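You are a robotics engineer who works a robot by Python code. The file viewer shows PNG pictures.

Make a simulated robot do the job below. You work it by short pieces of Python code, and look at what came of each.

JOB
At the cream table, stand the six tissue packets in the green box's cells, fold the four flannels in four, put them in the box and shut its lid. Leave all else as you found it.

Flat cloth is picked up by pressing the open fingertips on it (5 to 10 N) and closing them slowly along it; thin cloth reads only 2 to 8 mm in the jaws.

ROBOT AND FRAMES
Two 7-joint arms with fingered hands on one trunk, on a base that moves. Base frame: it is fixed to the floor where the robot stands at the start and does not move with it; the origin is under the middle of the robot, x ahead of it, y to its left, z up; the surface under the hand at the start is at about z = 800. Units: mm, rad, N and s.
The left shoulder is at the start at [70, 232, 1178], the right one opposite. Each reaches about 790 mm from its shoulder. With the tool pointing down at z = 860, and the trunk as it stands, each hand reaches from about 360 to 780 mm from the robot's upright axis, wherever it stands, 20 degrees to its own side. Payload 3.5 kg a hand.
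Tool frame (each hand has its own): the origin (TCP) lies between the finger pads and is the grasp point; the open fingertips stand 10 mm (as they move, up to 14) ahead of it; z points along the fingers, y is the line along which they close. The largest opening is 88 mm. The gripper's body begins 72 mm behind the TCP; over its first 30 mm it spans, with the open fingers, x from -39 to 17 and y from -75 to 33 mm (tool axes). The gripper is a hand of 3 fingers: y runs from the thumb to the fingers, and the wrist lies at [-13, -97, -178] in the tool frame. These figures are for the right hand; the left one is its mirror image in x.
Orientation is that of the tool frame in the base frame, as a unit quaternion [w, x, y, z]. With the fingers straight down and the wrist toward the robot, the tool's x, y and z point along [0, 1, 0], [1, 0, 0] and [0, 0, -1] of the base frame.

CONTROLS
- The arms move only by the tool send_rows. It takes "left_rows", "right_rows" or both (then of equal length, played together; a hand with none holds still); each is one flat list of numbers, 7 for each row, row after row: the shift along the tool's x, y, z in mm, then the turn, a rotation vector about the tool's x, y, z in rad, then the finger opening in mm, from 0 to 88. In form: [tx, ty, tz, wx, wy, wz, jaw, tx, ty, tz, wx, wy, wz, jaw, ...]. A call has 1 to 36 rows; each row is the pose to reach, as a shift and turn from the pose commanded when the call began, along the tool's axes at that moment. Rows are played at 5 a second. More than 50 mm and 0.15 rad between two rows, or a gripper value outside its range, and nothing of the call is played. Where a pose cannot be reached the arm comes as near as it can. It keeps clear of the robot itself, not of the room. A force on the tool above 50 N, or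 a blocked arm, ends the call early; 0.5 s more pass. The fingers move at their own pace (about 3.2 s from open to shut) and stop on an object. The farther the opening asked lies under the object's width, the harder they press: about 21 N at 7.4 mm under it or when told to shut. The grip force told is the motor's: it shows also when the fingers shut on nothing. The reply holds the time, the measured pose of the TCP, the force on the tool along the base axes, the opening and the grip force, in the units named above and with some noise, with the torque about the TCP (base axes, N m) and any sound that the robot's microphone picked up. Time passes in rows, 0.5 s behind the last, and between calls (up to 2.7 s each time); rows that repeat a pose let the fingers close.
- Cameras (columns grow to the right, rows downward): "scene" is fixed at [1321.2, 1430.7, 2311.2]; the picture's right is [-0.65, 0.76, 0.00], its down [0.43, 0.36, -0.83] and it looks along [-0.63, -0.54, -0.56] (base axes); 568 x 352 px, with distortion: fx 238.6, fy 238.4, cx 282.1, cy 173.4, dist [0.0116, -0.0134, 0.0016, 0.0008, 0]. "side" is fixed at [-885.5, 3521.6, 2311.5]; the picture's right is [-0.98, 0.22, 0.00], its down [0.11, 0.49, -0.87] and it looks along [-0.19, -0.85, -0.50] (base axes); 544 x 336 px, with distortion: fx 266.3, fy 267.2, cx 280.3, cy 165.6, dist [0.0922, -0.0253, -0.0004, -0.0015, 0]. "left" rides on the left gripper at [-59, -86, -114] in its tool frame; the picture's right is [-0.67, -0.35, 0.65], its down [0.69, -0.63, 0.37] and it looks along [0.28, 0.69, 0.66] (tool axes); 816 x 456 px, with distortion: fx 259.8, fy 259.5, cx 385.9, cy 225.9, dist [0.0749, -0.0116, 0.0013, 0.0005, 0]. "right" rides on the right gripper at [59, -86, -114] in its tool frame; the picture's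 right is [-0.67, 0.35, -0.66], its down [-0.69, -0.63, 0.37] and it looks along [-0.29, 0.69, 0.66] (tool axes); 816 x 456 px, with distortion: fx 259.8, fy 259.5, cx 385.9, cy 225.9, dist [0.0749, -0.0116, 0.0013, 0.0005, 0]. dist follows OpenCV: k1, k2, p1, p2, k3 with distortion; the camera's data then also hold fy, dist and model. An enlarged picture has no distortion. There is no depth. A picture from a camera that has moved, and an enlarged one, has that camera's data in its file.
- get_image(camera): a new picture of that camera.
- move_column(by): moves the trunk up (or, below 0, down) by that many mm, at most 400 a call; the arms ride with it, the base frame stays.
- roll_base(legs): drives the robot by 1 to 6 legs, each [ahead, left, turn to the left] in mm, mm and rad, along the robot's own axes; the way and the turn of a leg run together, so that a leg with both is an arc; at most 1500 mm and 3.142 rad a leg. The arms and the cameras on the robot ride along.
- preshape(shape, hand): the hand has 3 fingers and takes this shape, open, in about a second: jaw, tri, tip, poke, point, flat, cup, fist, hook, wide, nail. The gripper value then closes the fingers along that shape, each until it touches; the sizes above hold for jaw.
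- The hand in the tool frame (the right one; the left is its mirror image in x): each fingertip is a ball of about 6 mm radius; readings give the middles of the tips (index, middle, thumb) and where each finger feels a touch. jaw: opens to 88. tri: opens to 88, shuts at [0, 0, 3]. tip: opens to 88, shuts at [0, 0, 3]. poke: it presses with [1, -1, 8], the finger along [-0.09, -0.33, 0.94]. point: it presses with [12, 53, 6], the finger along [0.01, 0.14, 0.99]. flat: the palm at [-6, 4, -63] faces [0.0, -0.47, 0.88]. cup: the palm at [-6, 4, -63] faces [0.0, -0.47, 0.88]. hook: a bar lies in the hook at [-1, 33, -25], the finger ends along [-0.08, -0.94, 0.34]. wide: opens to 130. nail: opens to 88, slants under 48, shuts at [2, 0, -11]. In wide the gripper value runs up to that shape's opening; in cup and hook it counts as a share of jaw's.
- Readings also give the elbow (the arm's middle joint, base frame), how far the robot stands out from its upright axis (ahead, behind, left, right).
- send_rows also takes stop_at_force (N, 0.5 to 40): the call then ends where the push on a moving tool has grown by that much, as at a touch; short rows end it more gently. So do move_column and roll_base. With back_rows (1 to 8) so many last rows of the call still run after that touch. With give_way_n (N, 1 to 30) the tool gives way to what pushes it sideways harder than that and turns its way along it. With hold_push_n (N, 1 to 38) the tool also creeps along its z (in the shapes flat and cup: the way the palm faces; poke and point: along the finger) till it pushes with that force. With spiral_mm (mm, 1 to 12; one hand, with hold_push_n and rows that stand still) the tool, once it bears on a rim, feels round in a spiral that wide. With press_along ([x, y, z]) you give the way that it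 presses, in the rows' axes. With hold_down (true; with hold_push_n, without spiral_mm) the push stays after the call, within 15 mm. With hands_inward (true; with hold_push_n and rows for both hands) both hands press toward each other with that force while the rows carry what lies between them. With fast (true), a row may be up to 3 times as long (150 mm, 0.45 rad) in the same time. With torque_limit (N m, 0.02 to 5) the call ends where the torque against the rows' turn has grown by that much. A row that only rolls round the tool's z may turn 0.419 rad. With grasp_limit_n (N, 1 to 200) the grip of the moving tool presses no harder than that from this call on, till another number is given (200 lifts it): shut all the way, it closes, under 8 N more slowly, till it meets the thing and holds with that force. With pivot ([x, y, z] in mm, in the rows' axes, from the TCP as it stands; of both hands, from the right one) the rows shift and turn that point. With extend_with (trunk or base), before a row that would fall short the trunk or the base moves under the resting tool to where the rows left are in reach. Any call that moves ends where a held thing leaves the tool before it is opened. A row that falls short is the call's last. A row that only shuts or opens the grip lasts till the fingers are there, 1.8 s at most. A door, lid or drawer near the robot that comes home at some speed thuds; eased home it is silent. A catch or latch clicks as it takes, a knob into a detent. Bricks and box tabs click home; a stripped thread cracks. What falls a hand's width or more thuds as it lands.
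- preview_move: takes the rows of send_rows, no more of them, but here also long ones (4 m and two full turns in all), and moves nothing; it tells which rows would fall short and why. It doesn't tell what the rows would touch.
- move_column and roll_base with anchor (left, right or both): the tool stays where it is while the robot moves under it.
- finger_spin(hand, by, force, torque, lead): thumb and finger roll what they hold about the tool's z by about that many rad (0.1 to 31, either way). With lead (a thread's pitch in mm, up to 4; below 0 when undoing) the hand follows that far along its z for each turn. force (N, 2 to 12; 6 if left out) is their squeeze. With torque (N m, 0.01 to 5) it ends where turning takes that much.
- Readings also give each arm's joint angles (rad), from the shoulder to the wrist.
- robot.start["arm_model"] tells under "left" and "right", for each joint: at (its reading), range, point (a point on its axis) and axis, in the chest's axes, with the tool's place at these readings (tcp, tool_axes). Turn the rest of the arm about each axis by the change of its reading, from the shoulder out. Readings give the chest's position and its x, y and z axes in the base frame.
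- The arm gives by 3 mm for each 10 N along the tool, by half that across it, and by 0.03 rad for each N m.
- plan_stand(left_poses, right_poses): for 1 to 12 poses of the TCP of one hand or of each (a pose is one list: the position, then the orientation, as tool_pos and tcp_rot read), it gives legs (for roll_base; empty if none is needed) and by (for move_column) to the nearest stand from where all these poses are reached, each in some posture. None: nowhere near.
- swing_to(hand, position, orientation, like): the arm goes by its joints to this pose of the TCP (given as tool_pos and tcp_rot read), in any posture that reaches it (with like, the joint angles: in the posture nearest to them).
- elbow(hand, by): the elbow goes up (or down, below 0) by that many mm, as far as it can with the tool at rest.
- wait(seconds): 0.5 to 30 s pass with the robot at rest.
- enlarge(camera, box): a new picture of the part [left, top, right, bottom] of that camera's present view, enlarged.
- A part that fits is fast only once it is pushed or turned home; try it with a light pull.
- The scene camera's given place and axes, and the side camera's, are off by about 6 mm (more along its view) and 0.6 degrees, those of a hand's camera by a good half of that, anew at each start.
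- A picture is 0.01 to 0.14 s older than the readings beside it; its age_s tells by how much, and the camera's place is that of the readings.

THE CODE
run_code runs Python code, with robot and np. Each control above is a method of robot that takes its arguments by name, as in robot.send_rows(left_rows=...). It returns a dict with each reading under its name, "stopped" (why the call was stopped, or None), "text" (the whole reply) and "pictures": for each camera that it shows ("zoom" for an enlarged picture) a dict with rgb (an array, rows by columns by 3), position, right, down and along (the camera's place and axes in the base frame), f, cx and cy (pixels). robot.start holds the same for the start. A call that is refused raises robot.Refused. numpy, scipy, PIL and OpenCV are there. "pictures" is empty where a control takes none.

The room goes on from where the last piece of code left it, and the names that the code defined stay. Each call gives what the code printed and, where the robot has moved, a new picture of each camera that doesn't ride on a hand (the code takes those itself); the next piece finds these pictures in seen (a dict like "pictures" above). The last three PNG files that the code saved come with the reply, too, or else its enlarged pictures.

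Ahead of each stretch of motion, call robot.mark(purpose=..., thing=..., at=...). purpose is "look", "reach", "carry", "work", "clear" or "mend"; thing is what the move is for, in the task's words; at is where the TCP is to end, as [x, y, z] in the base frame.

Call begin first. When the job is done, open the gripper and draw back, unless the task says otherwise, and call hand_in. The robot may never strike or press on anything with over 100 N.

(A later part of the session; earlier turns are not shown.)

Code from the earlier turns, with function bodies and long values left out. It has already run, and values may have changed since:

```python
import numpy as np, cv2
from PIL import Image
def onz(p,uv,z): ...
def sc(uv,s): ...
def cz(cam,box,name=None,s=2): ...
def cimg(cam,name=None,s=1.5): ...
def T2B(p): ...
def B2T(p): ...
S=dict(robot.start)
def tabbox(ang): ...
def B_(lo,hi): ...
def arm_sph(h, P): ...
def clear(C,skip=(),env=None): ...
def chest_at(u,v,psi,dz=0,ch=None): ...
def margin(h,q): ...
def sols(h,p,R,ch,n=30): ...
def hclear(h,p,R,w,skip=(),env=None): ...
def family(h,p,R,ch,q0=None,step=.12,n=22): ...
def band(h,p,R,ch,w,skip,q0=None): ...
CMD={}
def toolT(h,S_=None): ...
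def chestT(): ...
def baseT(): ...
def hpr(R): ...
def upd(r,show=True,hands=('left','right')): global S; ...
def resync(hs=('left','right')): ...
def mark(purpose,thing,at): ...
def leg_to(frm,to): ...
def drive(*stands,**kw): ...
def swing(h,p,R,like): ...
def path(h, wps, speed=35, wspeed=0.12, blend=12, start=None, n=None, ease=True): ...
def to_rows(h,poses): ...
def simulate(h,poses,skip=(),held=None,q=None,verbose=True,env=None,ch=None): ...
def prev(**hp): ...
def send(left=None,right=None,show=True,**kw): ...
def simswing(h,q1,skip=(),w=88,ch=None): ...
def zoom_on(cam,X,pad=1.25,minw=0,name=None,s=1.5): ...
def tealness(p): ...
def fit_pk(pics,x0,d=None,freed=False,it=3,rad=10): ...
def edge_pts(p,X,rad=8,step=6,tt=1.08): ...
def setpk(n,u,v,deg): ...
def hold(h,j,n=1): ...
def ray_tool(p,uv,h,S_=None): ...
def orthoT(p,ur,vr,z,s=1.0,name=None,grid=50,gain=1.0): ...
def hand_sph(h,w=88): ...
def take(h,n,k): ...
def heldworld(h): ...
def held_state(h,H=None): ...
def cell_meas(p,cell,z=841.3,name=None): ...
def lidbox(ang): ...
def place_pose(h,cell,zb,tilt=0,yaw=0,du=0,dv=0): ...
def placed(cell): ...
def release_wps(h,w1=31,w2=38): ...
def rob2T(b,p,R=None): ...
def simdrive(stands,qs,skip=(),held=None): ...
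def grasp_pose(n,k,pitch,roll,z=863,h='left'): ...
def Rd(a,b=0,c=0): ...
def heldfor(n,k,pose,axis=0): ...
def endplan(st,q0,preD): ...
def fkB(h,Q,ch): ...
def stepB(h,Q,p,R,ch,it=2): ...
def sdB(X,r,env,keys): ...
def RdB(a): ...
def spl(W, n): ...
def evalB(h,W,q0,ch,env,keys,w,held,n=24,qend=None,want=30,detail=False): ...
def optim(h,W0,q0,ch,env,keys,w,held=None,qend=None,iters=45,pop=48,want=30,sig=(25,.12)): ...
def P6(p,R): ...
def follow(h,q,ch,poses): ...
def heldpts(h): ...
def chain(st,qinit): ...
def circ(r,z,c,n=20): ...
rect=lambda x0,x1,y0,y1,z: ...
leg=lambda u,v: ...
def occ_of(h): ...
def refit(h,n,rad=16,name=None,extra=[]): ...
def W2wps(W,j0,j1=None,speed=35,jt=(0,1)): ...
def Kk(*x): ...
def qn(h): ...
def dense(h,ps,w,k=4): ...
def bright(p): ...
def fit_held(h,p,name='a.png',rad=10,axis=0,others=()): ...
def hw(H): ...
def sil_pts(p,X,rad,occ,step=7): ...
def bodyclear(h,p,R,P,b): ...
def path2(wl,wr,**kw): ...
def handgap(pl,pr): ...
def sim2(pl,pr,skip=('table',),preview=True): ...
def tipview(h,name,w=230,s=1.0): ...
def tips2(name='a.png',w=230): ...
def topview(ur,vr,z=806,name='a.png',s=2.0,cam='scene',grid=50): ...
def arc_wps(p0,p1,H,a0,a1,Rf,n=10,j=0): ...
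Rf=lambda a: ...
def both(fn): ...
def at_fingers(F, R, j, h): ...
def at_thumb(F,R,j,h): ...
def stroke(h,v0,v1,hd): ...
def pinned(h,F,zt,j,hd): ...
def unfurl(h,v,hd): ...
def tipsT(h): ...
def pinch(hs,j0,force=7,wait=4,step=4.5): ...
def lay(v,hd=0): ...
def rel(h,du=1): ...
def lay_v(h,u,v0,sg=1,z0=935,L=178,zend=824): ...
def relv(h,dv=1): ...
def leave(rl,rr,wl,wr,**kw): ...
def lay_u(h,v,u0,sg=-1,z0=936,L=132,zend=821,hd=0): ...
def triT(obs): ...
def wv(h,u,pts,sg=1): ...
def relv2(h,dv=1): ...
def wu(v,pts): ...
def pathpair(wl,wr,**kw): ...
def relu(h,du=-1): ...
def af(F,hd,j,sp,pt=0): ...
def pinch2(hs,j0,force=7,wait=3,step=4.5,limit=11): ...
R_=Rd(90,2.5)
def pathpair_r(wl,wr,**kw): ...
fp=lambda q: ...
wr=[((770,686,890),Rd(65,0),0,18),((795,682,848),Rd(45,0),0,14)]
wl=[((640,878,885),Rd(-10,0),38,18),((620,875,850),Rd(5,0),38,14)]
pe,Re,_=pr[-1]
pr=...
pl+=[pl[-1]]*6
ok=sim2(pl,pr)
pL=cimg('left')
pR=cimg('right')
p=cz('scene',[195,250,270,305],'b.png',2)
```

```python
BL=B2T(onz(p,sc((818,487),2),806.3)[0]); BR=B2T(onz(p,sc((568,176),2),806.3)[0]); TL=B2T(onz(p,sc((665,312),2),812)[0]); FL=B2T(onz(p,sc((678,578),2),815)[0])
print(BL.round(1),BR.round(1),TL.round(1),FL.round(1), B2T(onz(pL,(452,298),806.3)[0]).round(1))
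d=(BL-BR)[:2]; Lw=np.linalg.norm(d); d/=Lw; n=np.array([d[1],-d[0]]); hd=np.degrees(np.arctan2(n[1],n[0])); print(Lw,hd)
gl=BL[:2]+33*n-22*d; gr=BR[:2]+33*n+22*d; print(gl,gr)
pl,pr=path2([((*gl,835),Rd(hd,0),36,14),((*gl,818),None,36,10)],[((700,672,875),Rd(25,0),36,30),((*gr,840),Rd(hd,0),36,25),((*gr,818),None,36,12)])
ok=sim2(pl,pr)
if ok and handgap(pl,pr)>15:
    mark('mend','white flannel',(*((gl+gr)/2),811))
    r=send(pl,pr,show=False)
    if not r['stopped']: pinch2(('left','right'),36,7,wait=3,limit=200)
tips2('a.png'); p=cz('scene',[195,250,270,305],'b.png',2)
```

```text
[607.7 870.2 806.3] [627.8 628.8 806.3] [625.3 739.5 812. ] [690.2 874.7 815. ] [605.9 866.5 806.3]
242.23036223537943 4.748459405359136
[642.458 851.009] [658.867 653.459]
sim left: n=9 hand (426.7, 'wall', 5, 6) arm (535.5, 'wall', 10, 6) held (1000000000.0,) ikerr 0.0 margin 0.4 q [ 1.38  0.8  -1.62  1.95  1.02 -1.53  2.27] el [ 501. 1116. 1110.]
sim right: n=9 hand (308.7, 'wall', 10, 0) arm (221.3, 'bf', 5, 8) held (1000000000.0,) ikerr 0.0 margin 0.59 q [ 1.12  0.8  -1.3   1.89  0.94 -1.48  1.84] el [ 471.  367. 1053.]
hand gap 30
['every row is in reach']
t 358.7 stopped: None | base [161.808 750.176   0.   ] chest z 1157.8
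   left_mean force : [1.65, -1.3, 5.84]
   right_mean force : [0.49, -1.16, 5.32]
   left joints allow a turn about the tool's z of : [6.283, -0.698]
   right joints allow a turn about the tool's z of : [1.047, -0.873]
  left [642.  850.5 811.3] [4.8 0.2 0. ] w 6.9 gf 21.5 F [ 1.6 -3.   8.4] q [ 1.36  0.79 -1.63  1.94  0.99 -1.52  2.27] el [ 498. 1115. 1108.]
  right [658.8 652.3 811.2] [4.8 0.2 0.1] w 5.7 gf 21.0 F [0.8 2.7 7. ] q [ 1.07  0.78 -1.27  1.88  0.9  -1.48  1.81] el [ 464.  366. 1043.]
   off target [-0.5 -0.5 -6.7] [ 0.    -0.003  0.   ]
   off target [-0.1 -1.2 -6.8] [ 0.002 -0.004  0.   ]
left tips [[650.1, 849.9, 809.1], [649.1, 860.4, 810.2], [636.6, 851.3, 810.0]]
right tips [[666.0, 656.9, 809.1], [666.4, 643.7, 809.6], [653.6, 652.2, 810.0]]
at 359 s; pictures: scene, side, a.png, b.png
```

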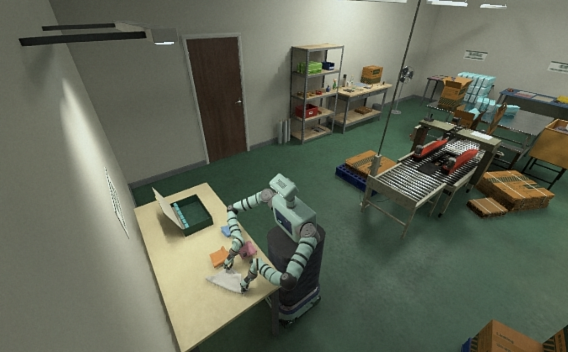

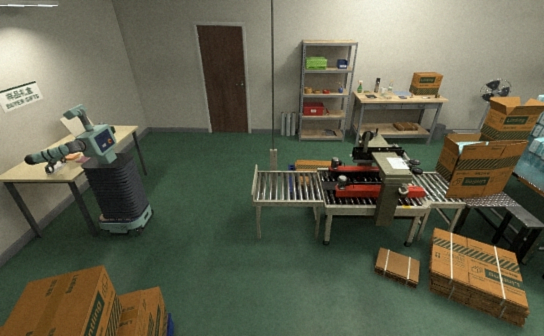

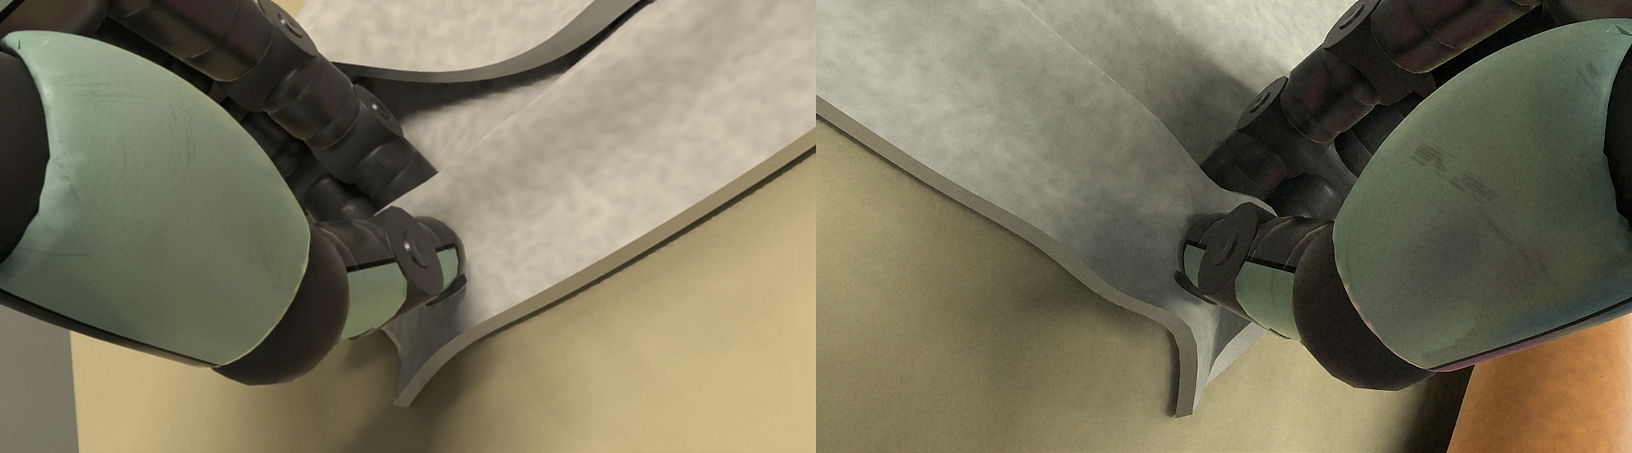

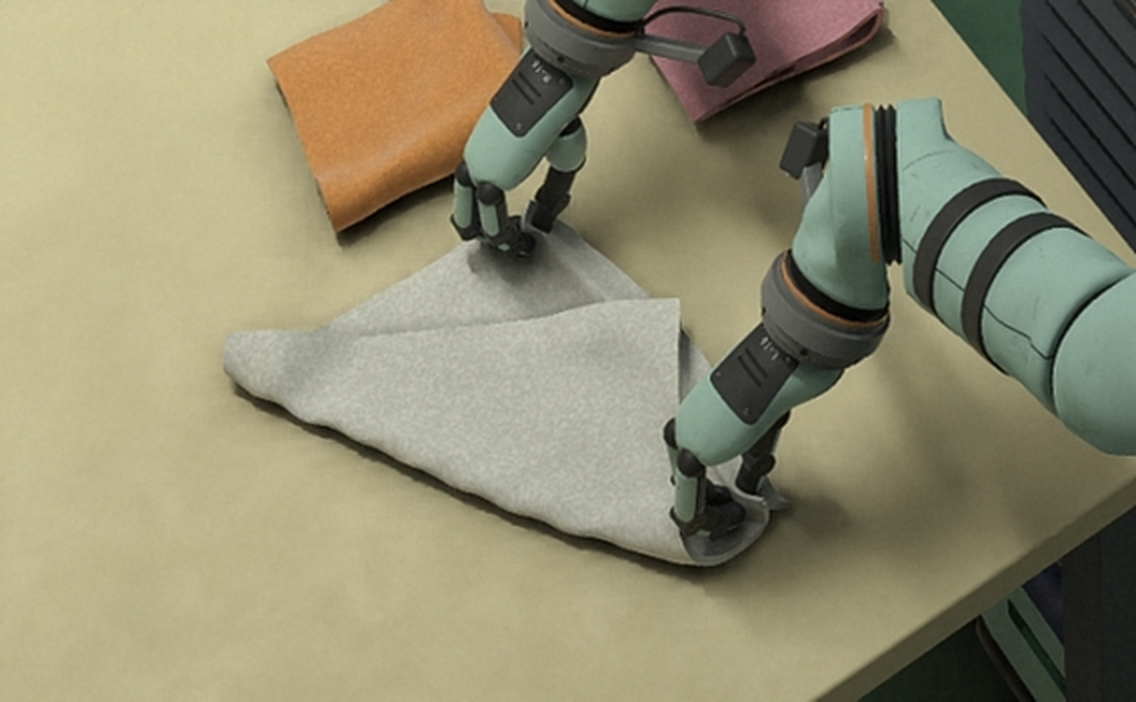

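```python
wl=[((643,850,835),Rd(4,0),0,12),((650,862,930),Rd(2,-4),0,24),((625,872,1015),Rd(0,-9),0,24),((592,873,1036),Rd(0,-10),0,18)]
wr=[((658,655,835),Rd(4,0),0,12),((657,668,930),Rd(2,-4),0,24),((626,678,1015),Rd(0,-9),0,24),((592,679,1036),Rd(0,-10),0,18)]
pl,pr=pathpair(wl,wr)
ok=sim2(pl,pr)
print([round(float(np.linalg.norm(a_[0]-b_[0]))) for a_,b_ in zip(pl,pr)])
if ok and handgap(pl,pr)>15:
    mark('mend','white flannel',(592,776,1036))
    send(pl,pr)
pL=cimg('left');pR=cimg('right'); Image.fromarray(np.hstack([pL['rgb'],pR['rgb']])).save('a.png')
p=cz('scene',[195,235,290,305],'b.png',2)
p2=zoom_on('side',T2B([[520,640,800],[720,920,1080],[520,920,800],[720,640,1080]]),name='c.png',s=2,pad=1.1)
```

```text
sim left: n=14 hand (426.9, 'wall', 5, 6) arm (519.3, 'wall', 10, 6) held (1000000000.0,) ikerr 0.0 margin 0.31 q [ 1.84  1.14 -1.44  2.21  1.84 -1.62  2.  ] el [ 458. 1162. 1267.]
sim right: n=14 hand (415.5, 'bl', 20, 0) arm (219.5, 'bl', 5, 0) held (1000000000.0,) ikerr 0.0 margin 0.39 q [ 1.62  0.9  -1.14  2.12  1.91 -2.    2.2 ] el [ 499.  381. 1205.]
hand gap 26
['every row is in reach']
[198, 197, 196, 195, 195, 194, 194, 194, 194, 194, 194, 194, 194, 194]
t 362.1 stopped: None | base [161.808 750.176   0.   ] chest z 1156.4
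   left joints allow a turn about the tool's z of : [2.094, -1.396]
   right joints allow a turn about the tool's z of : [1.396, -2.269]
  left [ 592.9  874.5 1036.2] [-0.1 -9.9 -0. ] w 6.3 gf 21.1 F [ 3.1 -1.8 -0.5] q [ 1.85  1.16 -1.44  2.22  1.85 -1.63  2.  ] el [ 456. 1164. 1269.]
  right [ 593.8  679.  1036.5] [ -0.2 -10.4  -0.4] w 5.2 gf 20.9 F [ 0.4  0.2 -0.3] q [ 1.65  0.91 -1.15  2.12  1.94 -1.99  2.21] el [ 500.  381. 1210.]
   off target [0.9 1.5 0.2] [-0.001 -0.002 -0.002]
   off target [1.8 0.  0.5] [-0.006  0.007 -0.003]
at 363 s; pictures: scene, side, a.png, b.png, c.png
```

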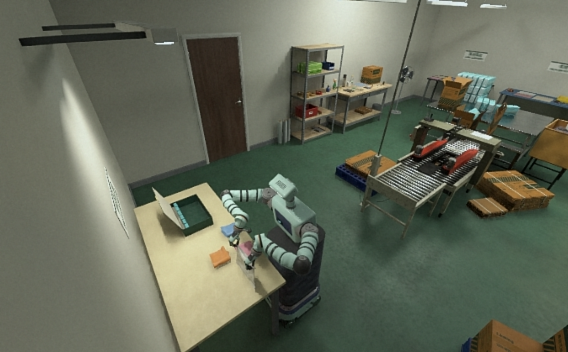

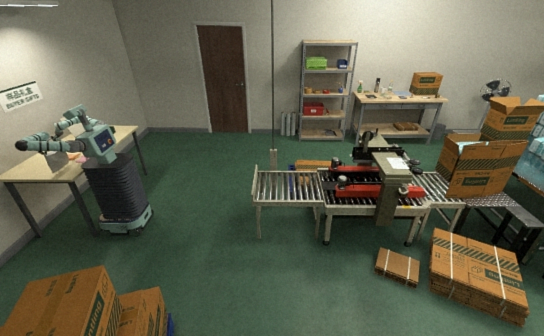

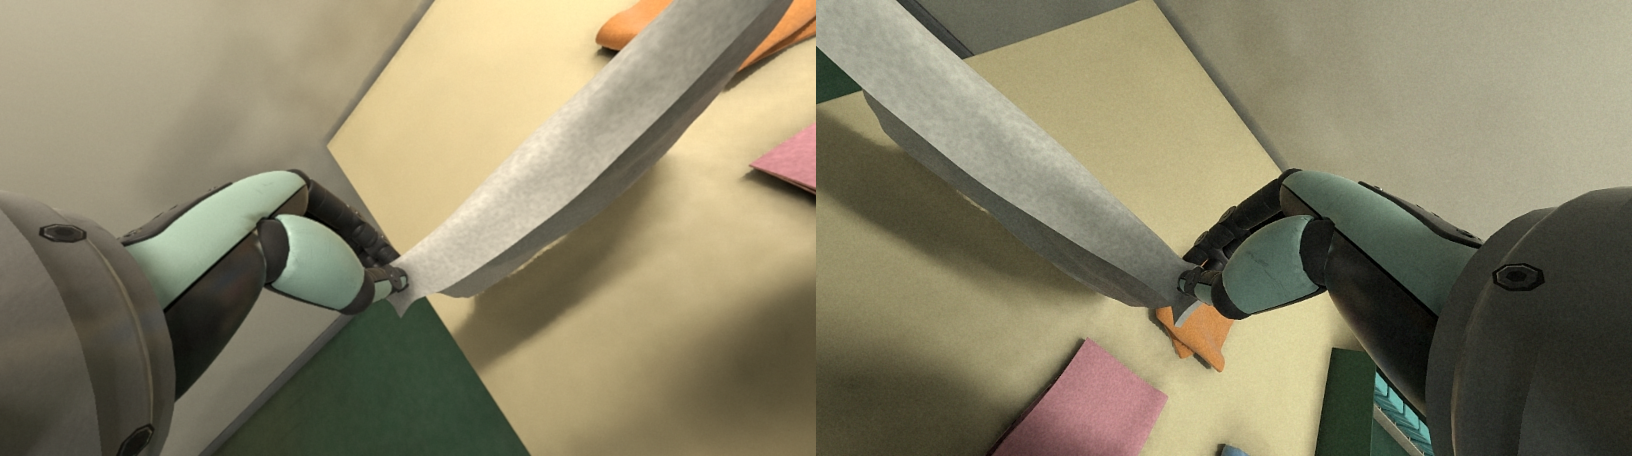

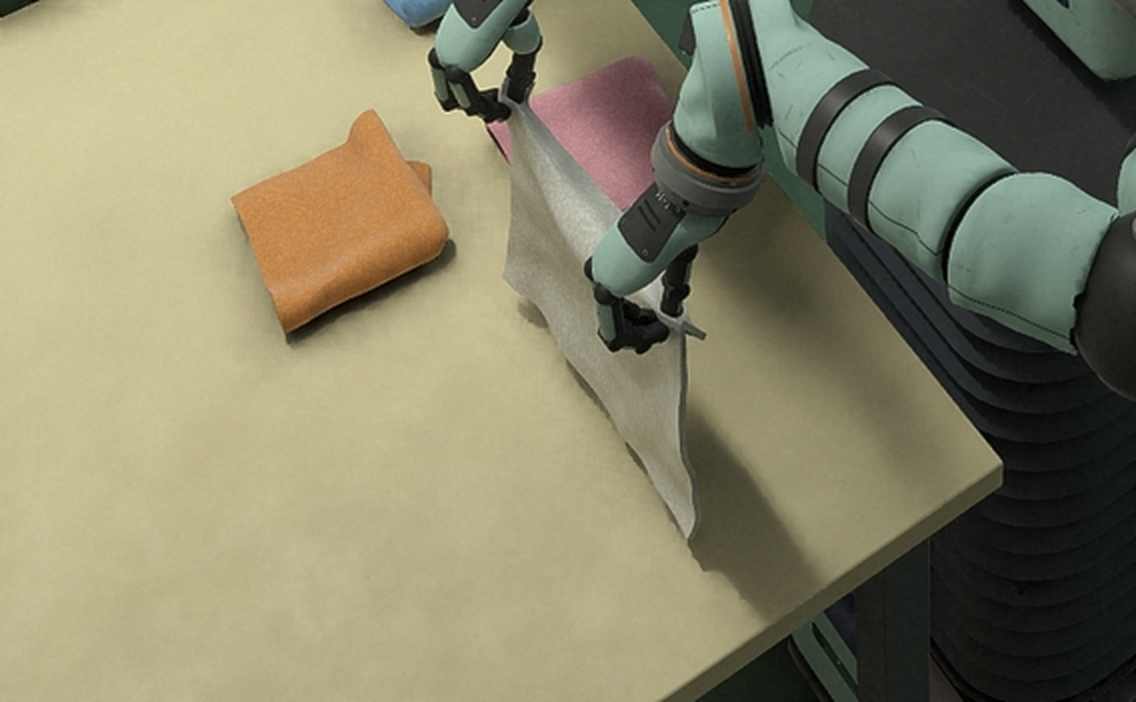

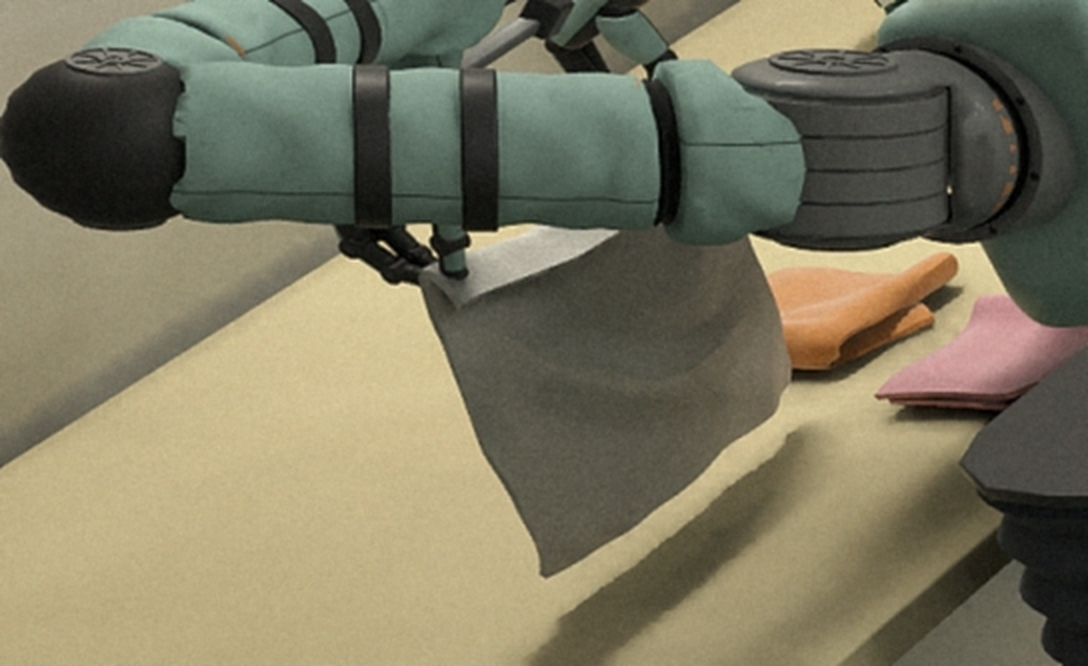

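```python
pts=[(600,1013,-12,12),(632,995,-12,12),(668,967,-10,15),(733,893,-4,17)]
pl,pr=path2(wu(873.5,pts),wu(679,pts))
ok=sim2(pl,pr)
if ok and handgap(pl,pr)>15:
    mark('work','white flannel',(733,776,893))
    send(pl,pr)
p=cz('scene',[195,250,275,310],'b.png',2)
p2=zoom_on('side',T2B([[560,640,800],[760,920,920],[560,920,800],[760,640,920]]),name='c.png',s=2,pad=1.1)
orthoT(p2,(540,780),(630,930),806.3,2.5,'a.png',grid=25)
```

```text
sim left: n=15 hand (343.0, 'wall', 5, 14) arm (441.8, 'wall', 10, 14) held (1000000000.0,) ikerr 0.0 margin 0.31 q [ 1.49  0.86 -1.47  1.67  1.31 -1.3   1.7 ] el [ 503. 1122. 1153.]
sim right: n=15 hand (343.0, 'wall', 5, 14) arm (267.0, 'bf', 5, 14) held (1000000000.0,) ikerr 0.0 margin 0.39 q [ 1.29  0.66 -1.14  1.59  1.25 -1.61  1.69] el [ 506.  417. 1085.]
hand gap 26
['every row is in reach']
t 367.9 stopped: None | base [161.808 750.176   0.   ] chest z 1155.8
   left joints allow a turn about the tool's z of : [2.094, -1.745]
   right joints allow a turn about the tool's z of : [1.571, -2.094]
  left [734.4 874.1 892.2] [-0.2 -4.  -0. ] w 6.2 gf 21.1 F [ 0.6 -1.3  1. ] q [ 1.49  0.87 -1.47  1.69  1.31 -1.31  1.7 ] el [ 502. 1124. 1155.]
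  right [733.8 678.7 892.8] [-0.1 -4.5 -0.3] w 5.3 gf 21.7 F [-0.9  0.3  0.1] q [ 1.3   0.66 -1.14  1.6   1.27 -1.62  1.7 ] el [ 506.  416. 1088.]
   off target [ 1.4  0.6 -0.8] [-0.001 -0.    -0.004]
   off target [ 0.8 -0.3 -0.2] [-0.006  0.009 -0.001]
at 368 s; pictures: scene, side, b.png, c.png, a.png
```

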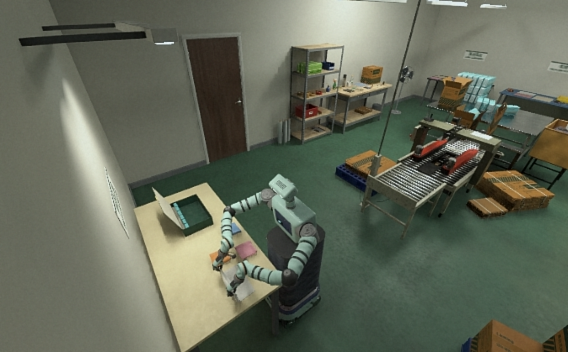

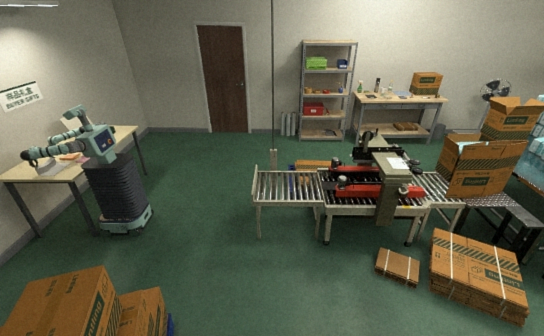

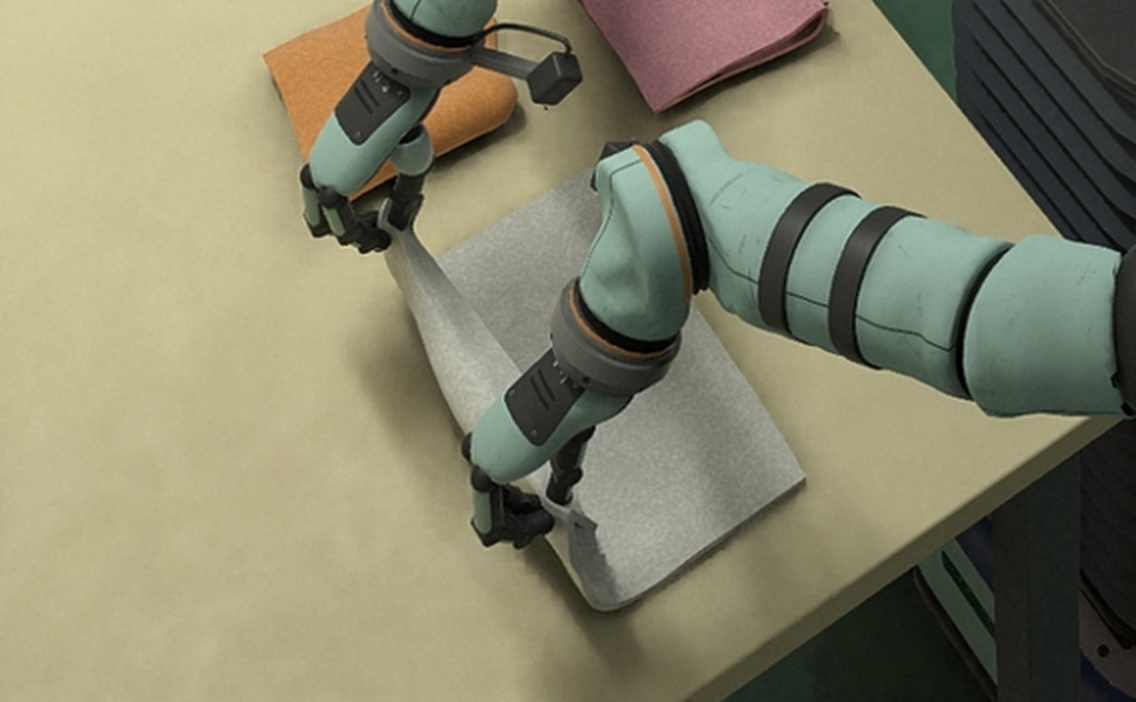

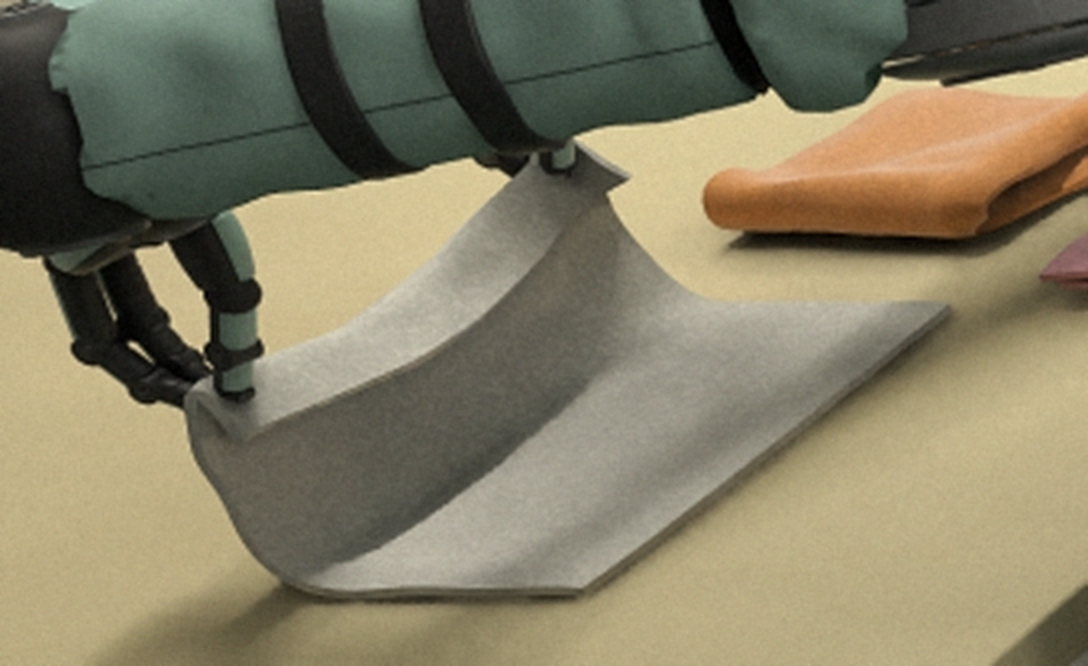

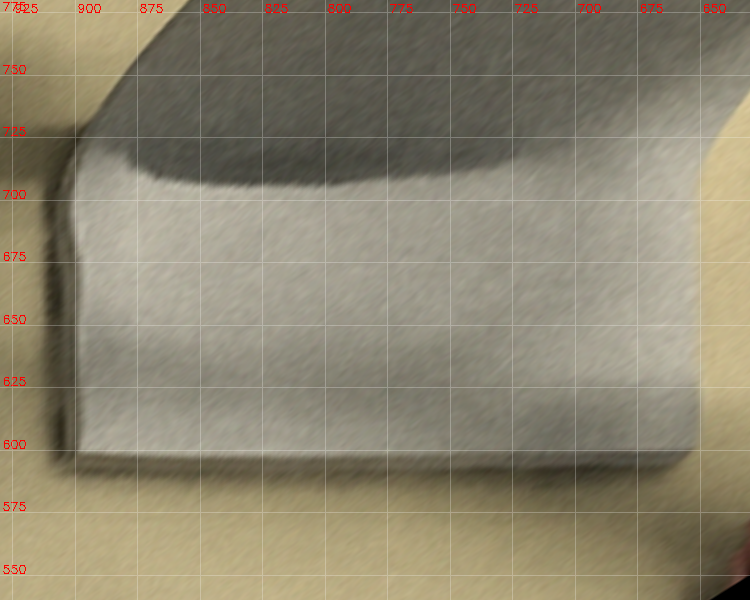

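```python
print(B2T(onz(p,sc((805,478),2),806.3)[0]).round(1))
pts=[(712,888,-5,14),(682,872,-7,14),(657,852,-9,13),(639,835,-10,10),(642,820,-10,8)]
pl,pr=path2(wu(872.5,pts),wu(678,pts))
def relu2(q,du=-1):
    p_,R,_=q; return [(p_+[du*0.5,0,0.5],R,12),(p_+[du*1.5,0,1],R,22),(p_+[du*3,0,2],R,32),(p_+[du*4,0,5],R,40),(p_+[du*5,0,12],R,46),(p_+[du*5,0,24],R,50),(p_+[du*3,0,34],R,52)]
pl+=relu2(pl[-1]); pr+=relu2(pr[-1])
ok=sim2(pl,pr)
if ok and handgap(pl,pr)>15:
    mark('work','white flannel',(642,775,820))
    send(pl,pr)
pL=cimg('left');pR=cimg('right'); Image.fromarray(np.hstack([pL['rgb'],pR['rgb']])).save('a.png')
p=cz('scene',[195,250,275,310],'b.png',2)
p2=zoom_on('side',T2B([[560,640,800],[760,920,860],[560,920,800],[760,640,860]]),name='c.png',s=2,pad=1.1)
```

```text
[600.5 898.1 806.3]
sim left: n=19 hand (349.7, 'wall', 5, 0) arm (447.0, 'wall', 10, 0) held (1000000000.0,) ikerr 0.0 margin 0.55 q [ 1.43  0.93 -1.53  1.96  1.29 -1.41  1.94] el [ 492. 1144. 1141.]
sim right: n=19 hand (349.7, 'wall', 5, 0) arm (233.9, 'bl', 5, 14) held (1000000000.0,) ikerr 0.0 margin 0.63 q [ 1.2   0.73 -1.21  1.89  1.3  -1.74  1.94] el [ 491.  391. 1066.]
hand gap 26
['every row is in reach']
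t 372.8 stopped: None | base [161.808 750.176   0.   ] chest z 1156.7
   left joints allow a turn about the tool's z of : [2.793, -1.571]
   right joints allow a turn about the tool's z of : [1.571, -2.793]
  left [639.1 873.2 853.6] [ -0.1 -10.2   0.1] w 51.2 gf 0.1 F [ 0.9 -0.4 -2. ] q [ 1.43  0.93 -1.54  1.97  1.29 -1.41  1.94] el [ 489. 1143. 1144.]
  right [639.3 677.6 854.6] [ 0.1 -9.9 -0.1] w 49.6 gf 0.0 F [ 1.2 -0.6 -0.9] q [ 1.2   0.73 -1.21  1.89  1.31 -1.75  1.95] el [ 489.  390. 1067.]
   off target [ 0.1  0.7 -0.4] [ 0.002  0.004 -0.002]
   off target [ 0.3 -0.4  0.6] [-0.002 -0.001  0.001]
at 373 s; pictures: scene, side, a.png, b.png, c.png
```

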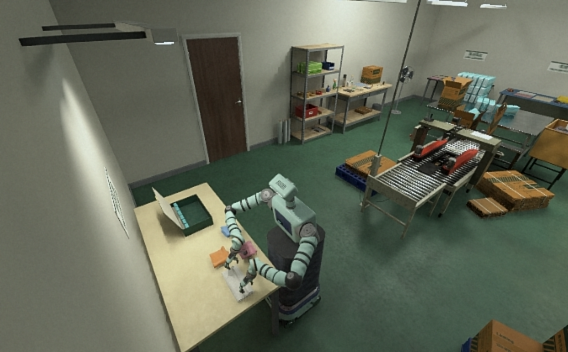

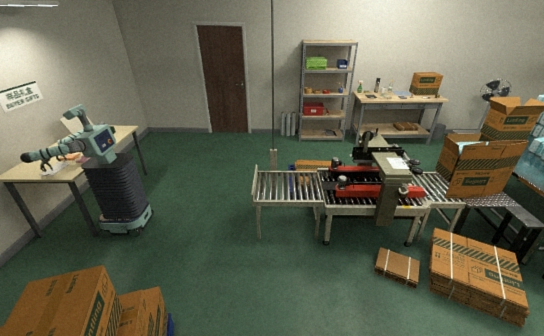

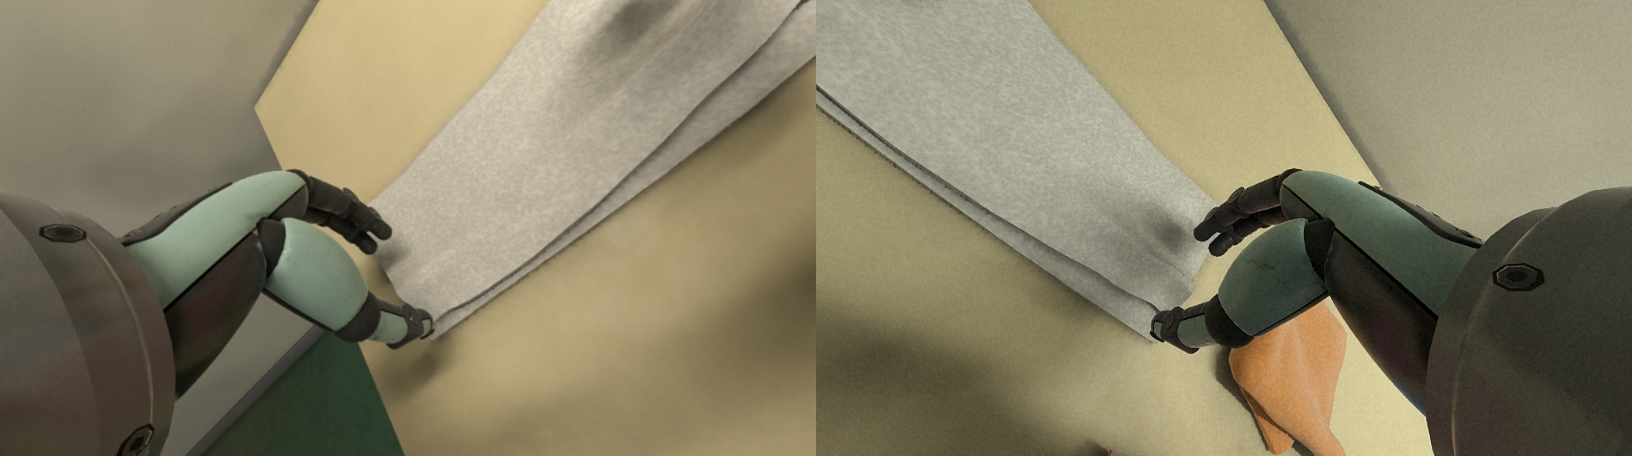

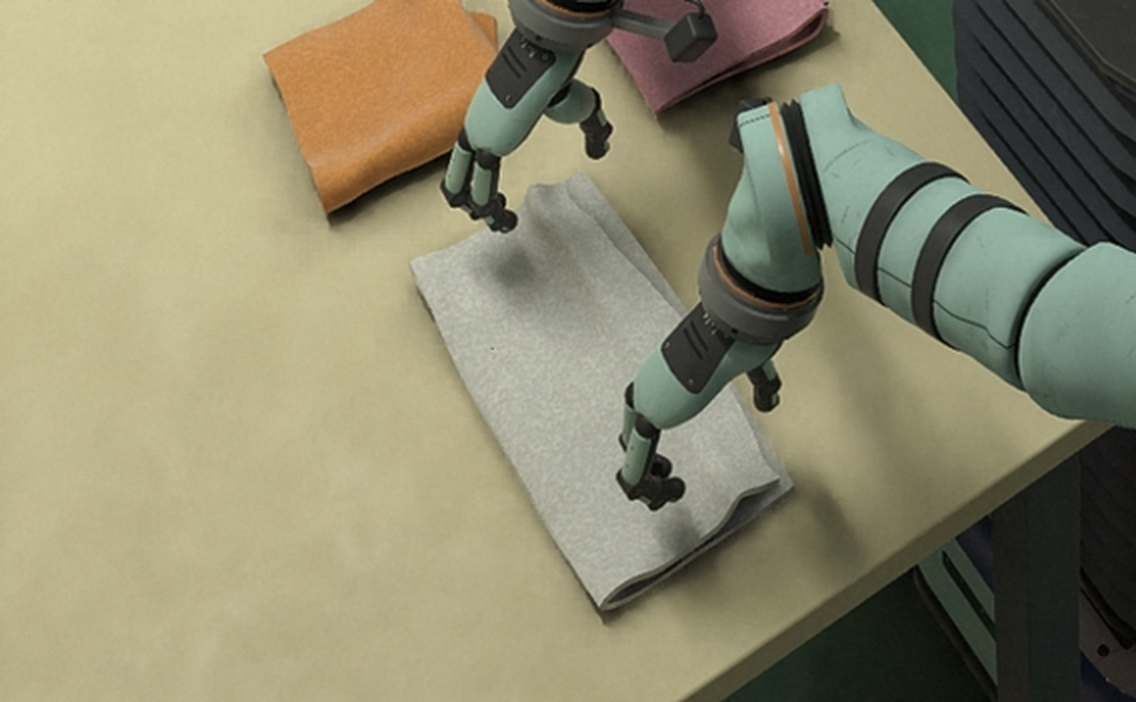

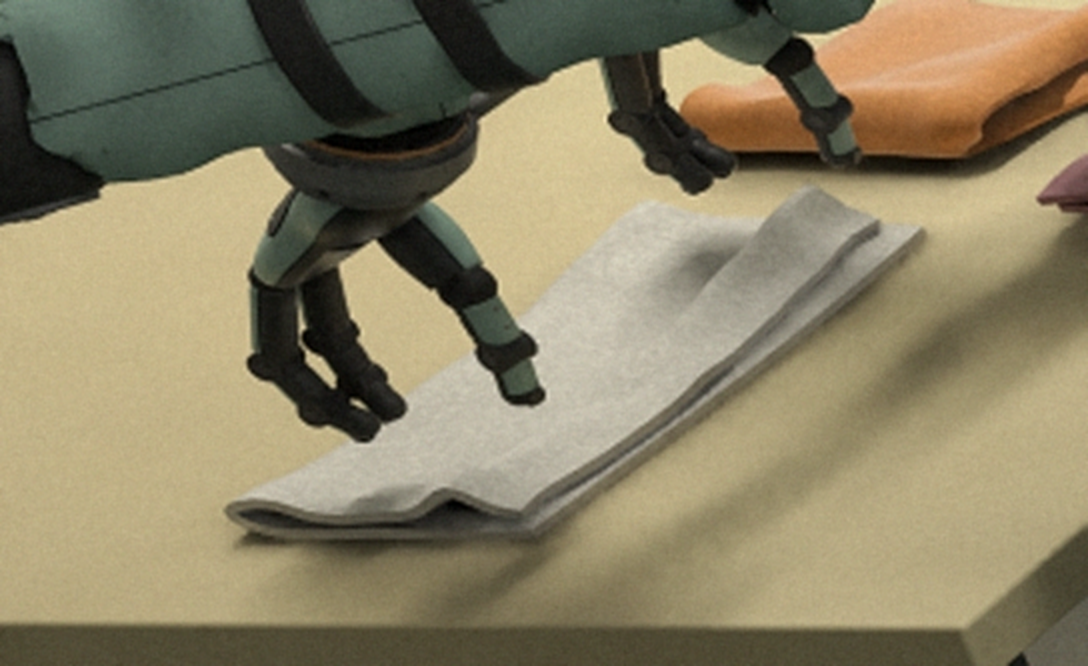

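```python
orthoT(p,(570,780),(630,930),812,2.5,'a.png',grid=25)
for nm,uv,z in (('BL',(792,485),806.3),('BR',(586,174),806.3),('spL',(599,603),814),('spR',(411,262),816)): print(nm,B2T(onz(p,sc(uv,2),z)[0]).round(1))
print('spL tri',triT([(p,sc((599,603),2)),(p2,sc((228,512),2))]))
```

```text
BL [608.4 897.3 806.3]
BR [608.6 653.8 806.3]
spL [726.4 896.4 814. ]
spR [721.8 652.6 816. ]
spL tri (array([726.7, 896.9, 814. ]), array([0.5, 0.5]))
at 373 s; pictures: a.png
```

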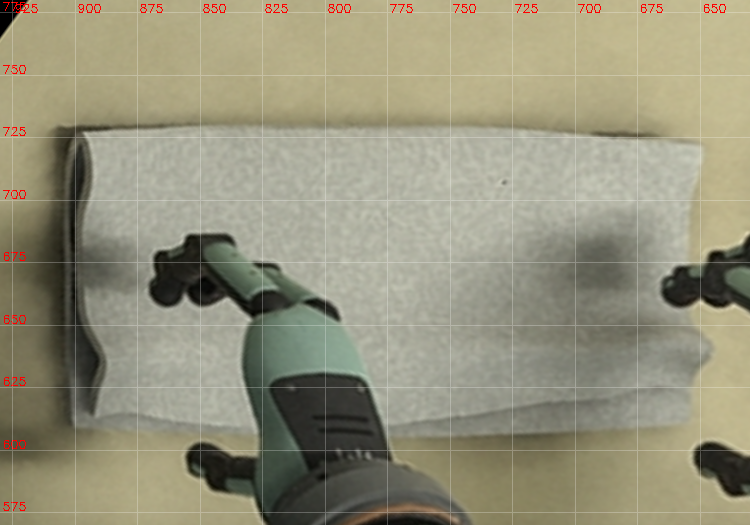

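```python
wl=[((680,855,866),Rd(-42,-3),56),((716,788,858),Rd(-86,0),56),((717,775,838),Rd(-90,0),56,15),((717,775,823),None,56,10)]
wr=[((628,700,866),Rd(52,-3),56),((635,762,858),Rd(86,0),56),((635,775,838),Rd(90,0),56,15),((635,775,823),None,56,10)]
pl,pr=path2(wl,wr)
ok=sim2(pl,pr)
# reach check for what follows
ql=simulate('left',pl,('table',),verbose=False); qr=simulate('right',pr,('table',),verbose=False)
pts=[(862,930,0,20),(850,909,5,13),(812,897,10,12),(772,885,12,12),(738,872,11,12),(712,853,9,12),(696,836,8,11),(689,826,7,8)]
for h,u,q,st in(('left',706,ql,pl[-1]),('right',624,qr,pr[-1])):
    simulate(h,path(h,wv(h,u,pts,-1),start=st),('table',),q=q)
if ok and handgap(pl,pr)>15:
    mark('reach','white flannel',(676,775,815))
    r=send(pl,pr,show=False)
    if not r['stopped']: pinch2(('left','right'),56,8,wait=3,limit=200)
pL=cimg('left');pR=cimg('right'); Image.fromarray(np.hstack([pL['rgb'],pR['rgb']])).save('a.png')
p2=zoom_on('side',T2B([[560,640,800],[760,920,860],[560,920,800],[760,640,860]]),name='c.png',s=2,pad=1.1)
```

```text
sim left: n=17 hand (340.0, 'wall', 20, 15) arm (367.7, 'wall', 10, 15) held (1000000000.0,) ikerr 0.0 margin 0.56 q [ 1.32  0.53 -1.29  1.06  2.22 -1.08 -0.74] el [ 515. 1048. 1075.]
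sim right: n=17 hand (422.0, 'wall', 20, 15) arm (225.8, 'bf', 5, 6) held (1000000000.0,) ikerr 0.0 margin 0.58 q [ 1.17  0.55 -1.16  1.46  1.8  -1.08 -0.31] el [ 495.  437. 1038.]
hand gap 26
['every row is in reach']
sim left: n=26 hand (340.8, 'wall', 20, 0) arm (368.5, 'wall', 10, 0) held (1000000000.0,) ikerr 0.0 margin 0.51 q [ 1.45  0.28 -1.38  0.88  2.14 -1.1  -0.55] el [ 524.  962. 1088.]
sim right: n=26 hand (356.0, 'bl', 20, 25) arm (208.4, 'bf', 5, 25) held (1000000000.0,) ikerr 0.0 margin 0.83 q [ 0.97  0.79 -1.01  1.63  1.95 -1.06 -0.55] el [ 449.  356. 1025.]
t 382.2 stopped: None | base [161.808 750.176   0.   ] chest z 1156.7
   left_mean force : [1.11, -1.04, 6.22]
   right_mean force : [0.5, -0.42, 6.21]
   left joints allow a turn about the tool's z of : [0.524, -0.524]
   right joints allow a turn about the tool's z of : [2.618, -1.222]
  left [716.4 774.5 813.3] [-90.1   0.4  -0.1] w 9.2 gf 21.2 F [0.1 0.  8.6] q [ 1.29  0.52 -1.27  1.04  2.2  -1.08 -0.76] el [ 511. 1046. 1067.]
  right [635.7 775.1 813.6] [89.9  0.3  0.2] w 13.7 gf 21.2 F [1.2 1.1 7.8] q [ 1.14  0.53 -1.13  1.44  1.78 -1.09 -0.33] el [ 490.  439. 1029.]
   off target [-0.6 -0.5 -9.7] [-0.006  0.001 -0.002]
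   off target [ 0.7  0.1 -9.4] [ 0.006  0.003 -0.002]
left tips [[712.1, 763.7, 810.7], [725.0, 767.4, 812.3], [716.1, 778.0, 812.9]]
right tips [[629.5, 785.9, 811.8], [645.2, 788.4, 811.8], [635.8, 769.0, 813.4]]
at 382 s; pictures: scene, side, a.png, c.png
```

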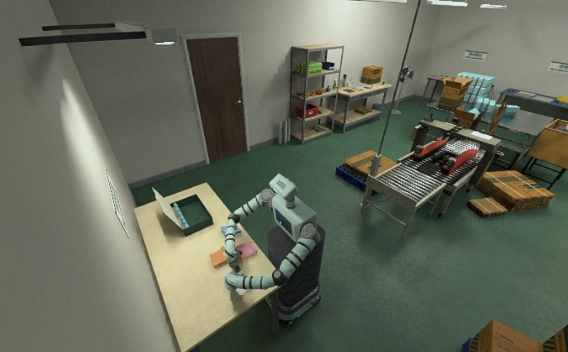

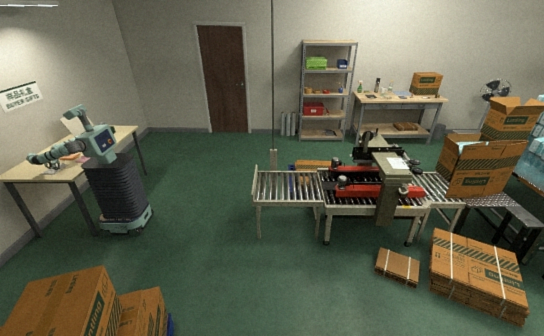

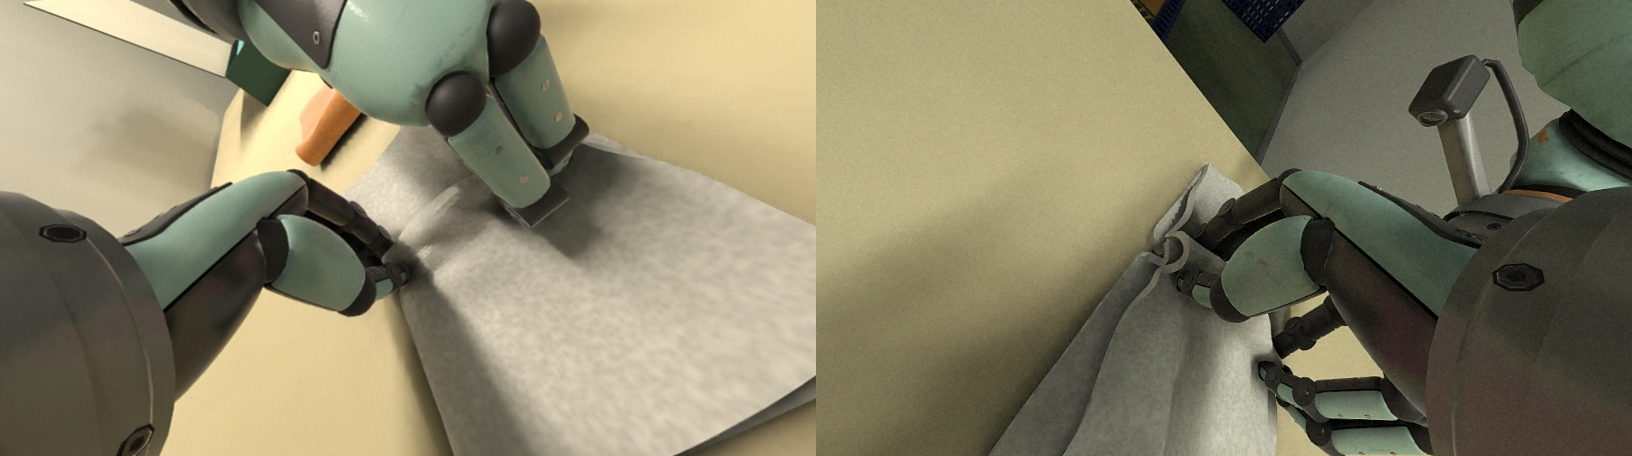

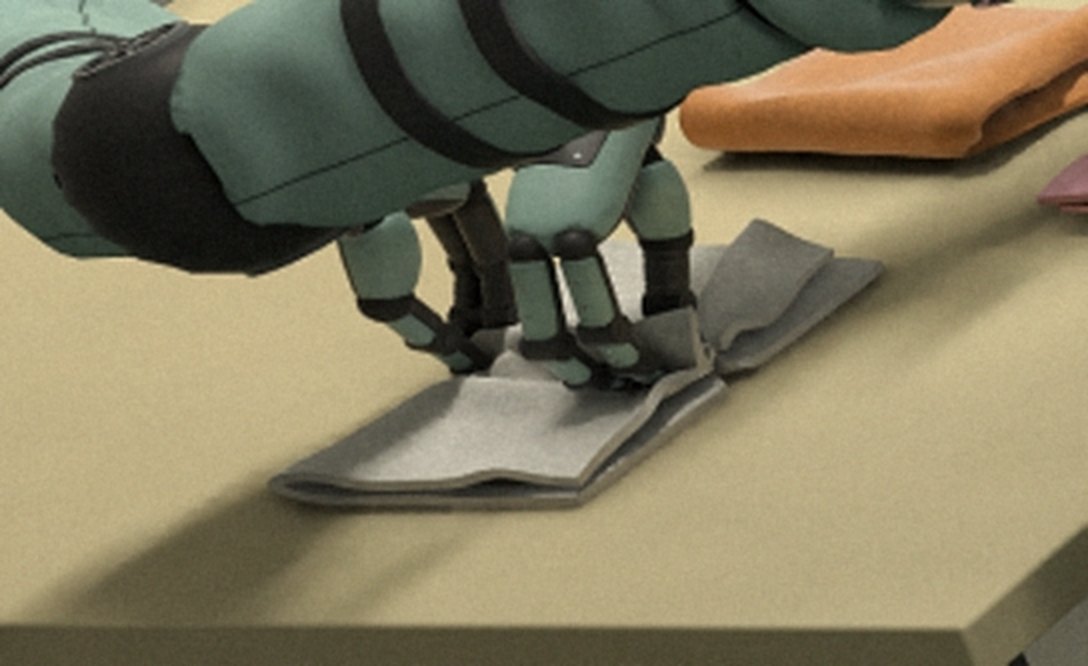

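```python
z1=cz('left',[320,150,540,340],'a.png',1.6)
z2=cz('right',[300,210,540,420],'b.png',1.6)
p=cz('scene',[205,260,260,300],'c.png',2)
print(S.get('left_touch'))
```

```text
[[-4.6, 9.4, 1.6], [8.9, 10.0, 2.1], [-0.8, -13.0, 2.8]]
at 382 s; pictures: a.png, b.png, c.png
```

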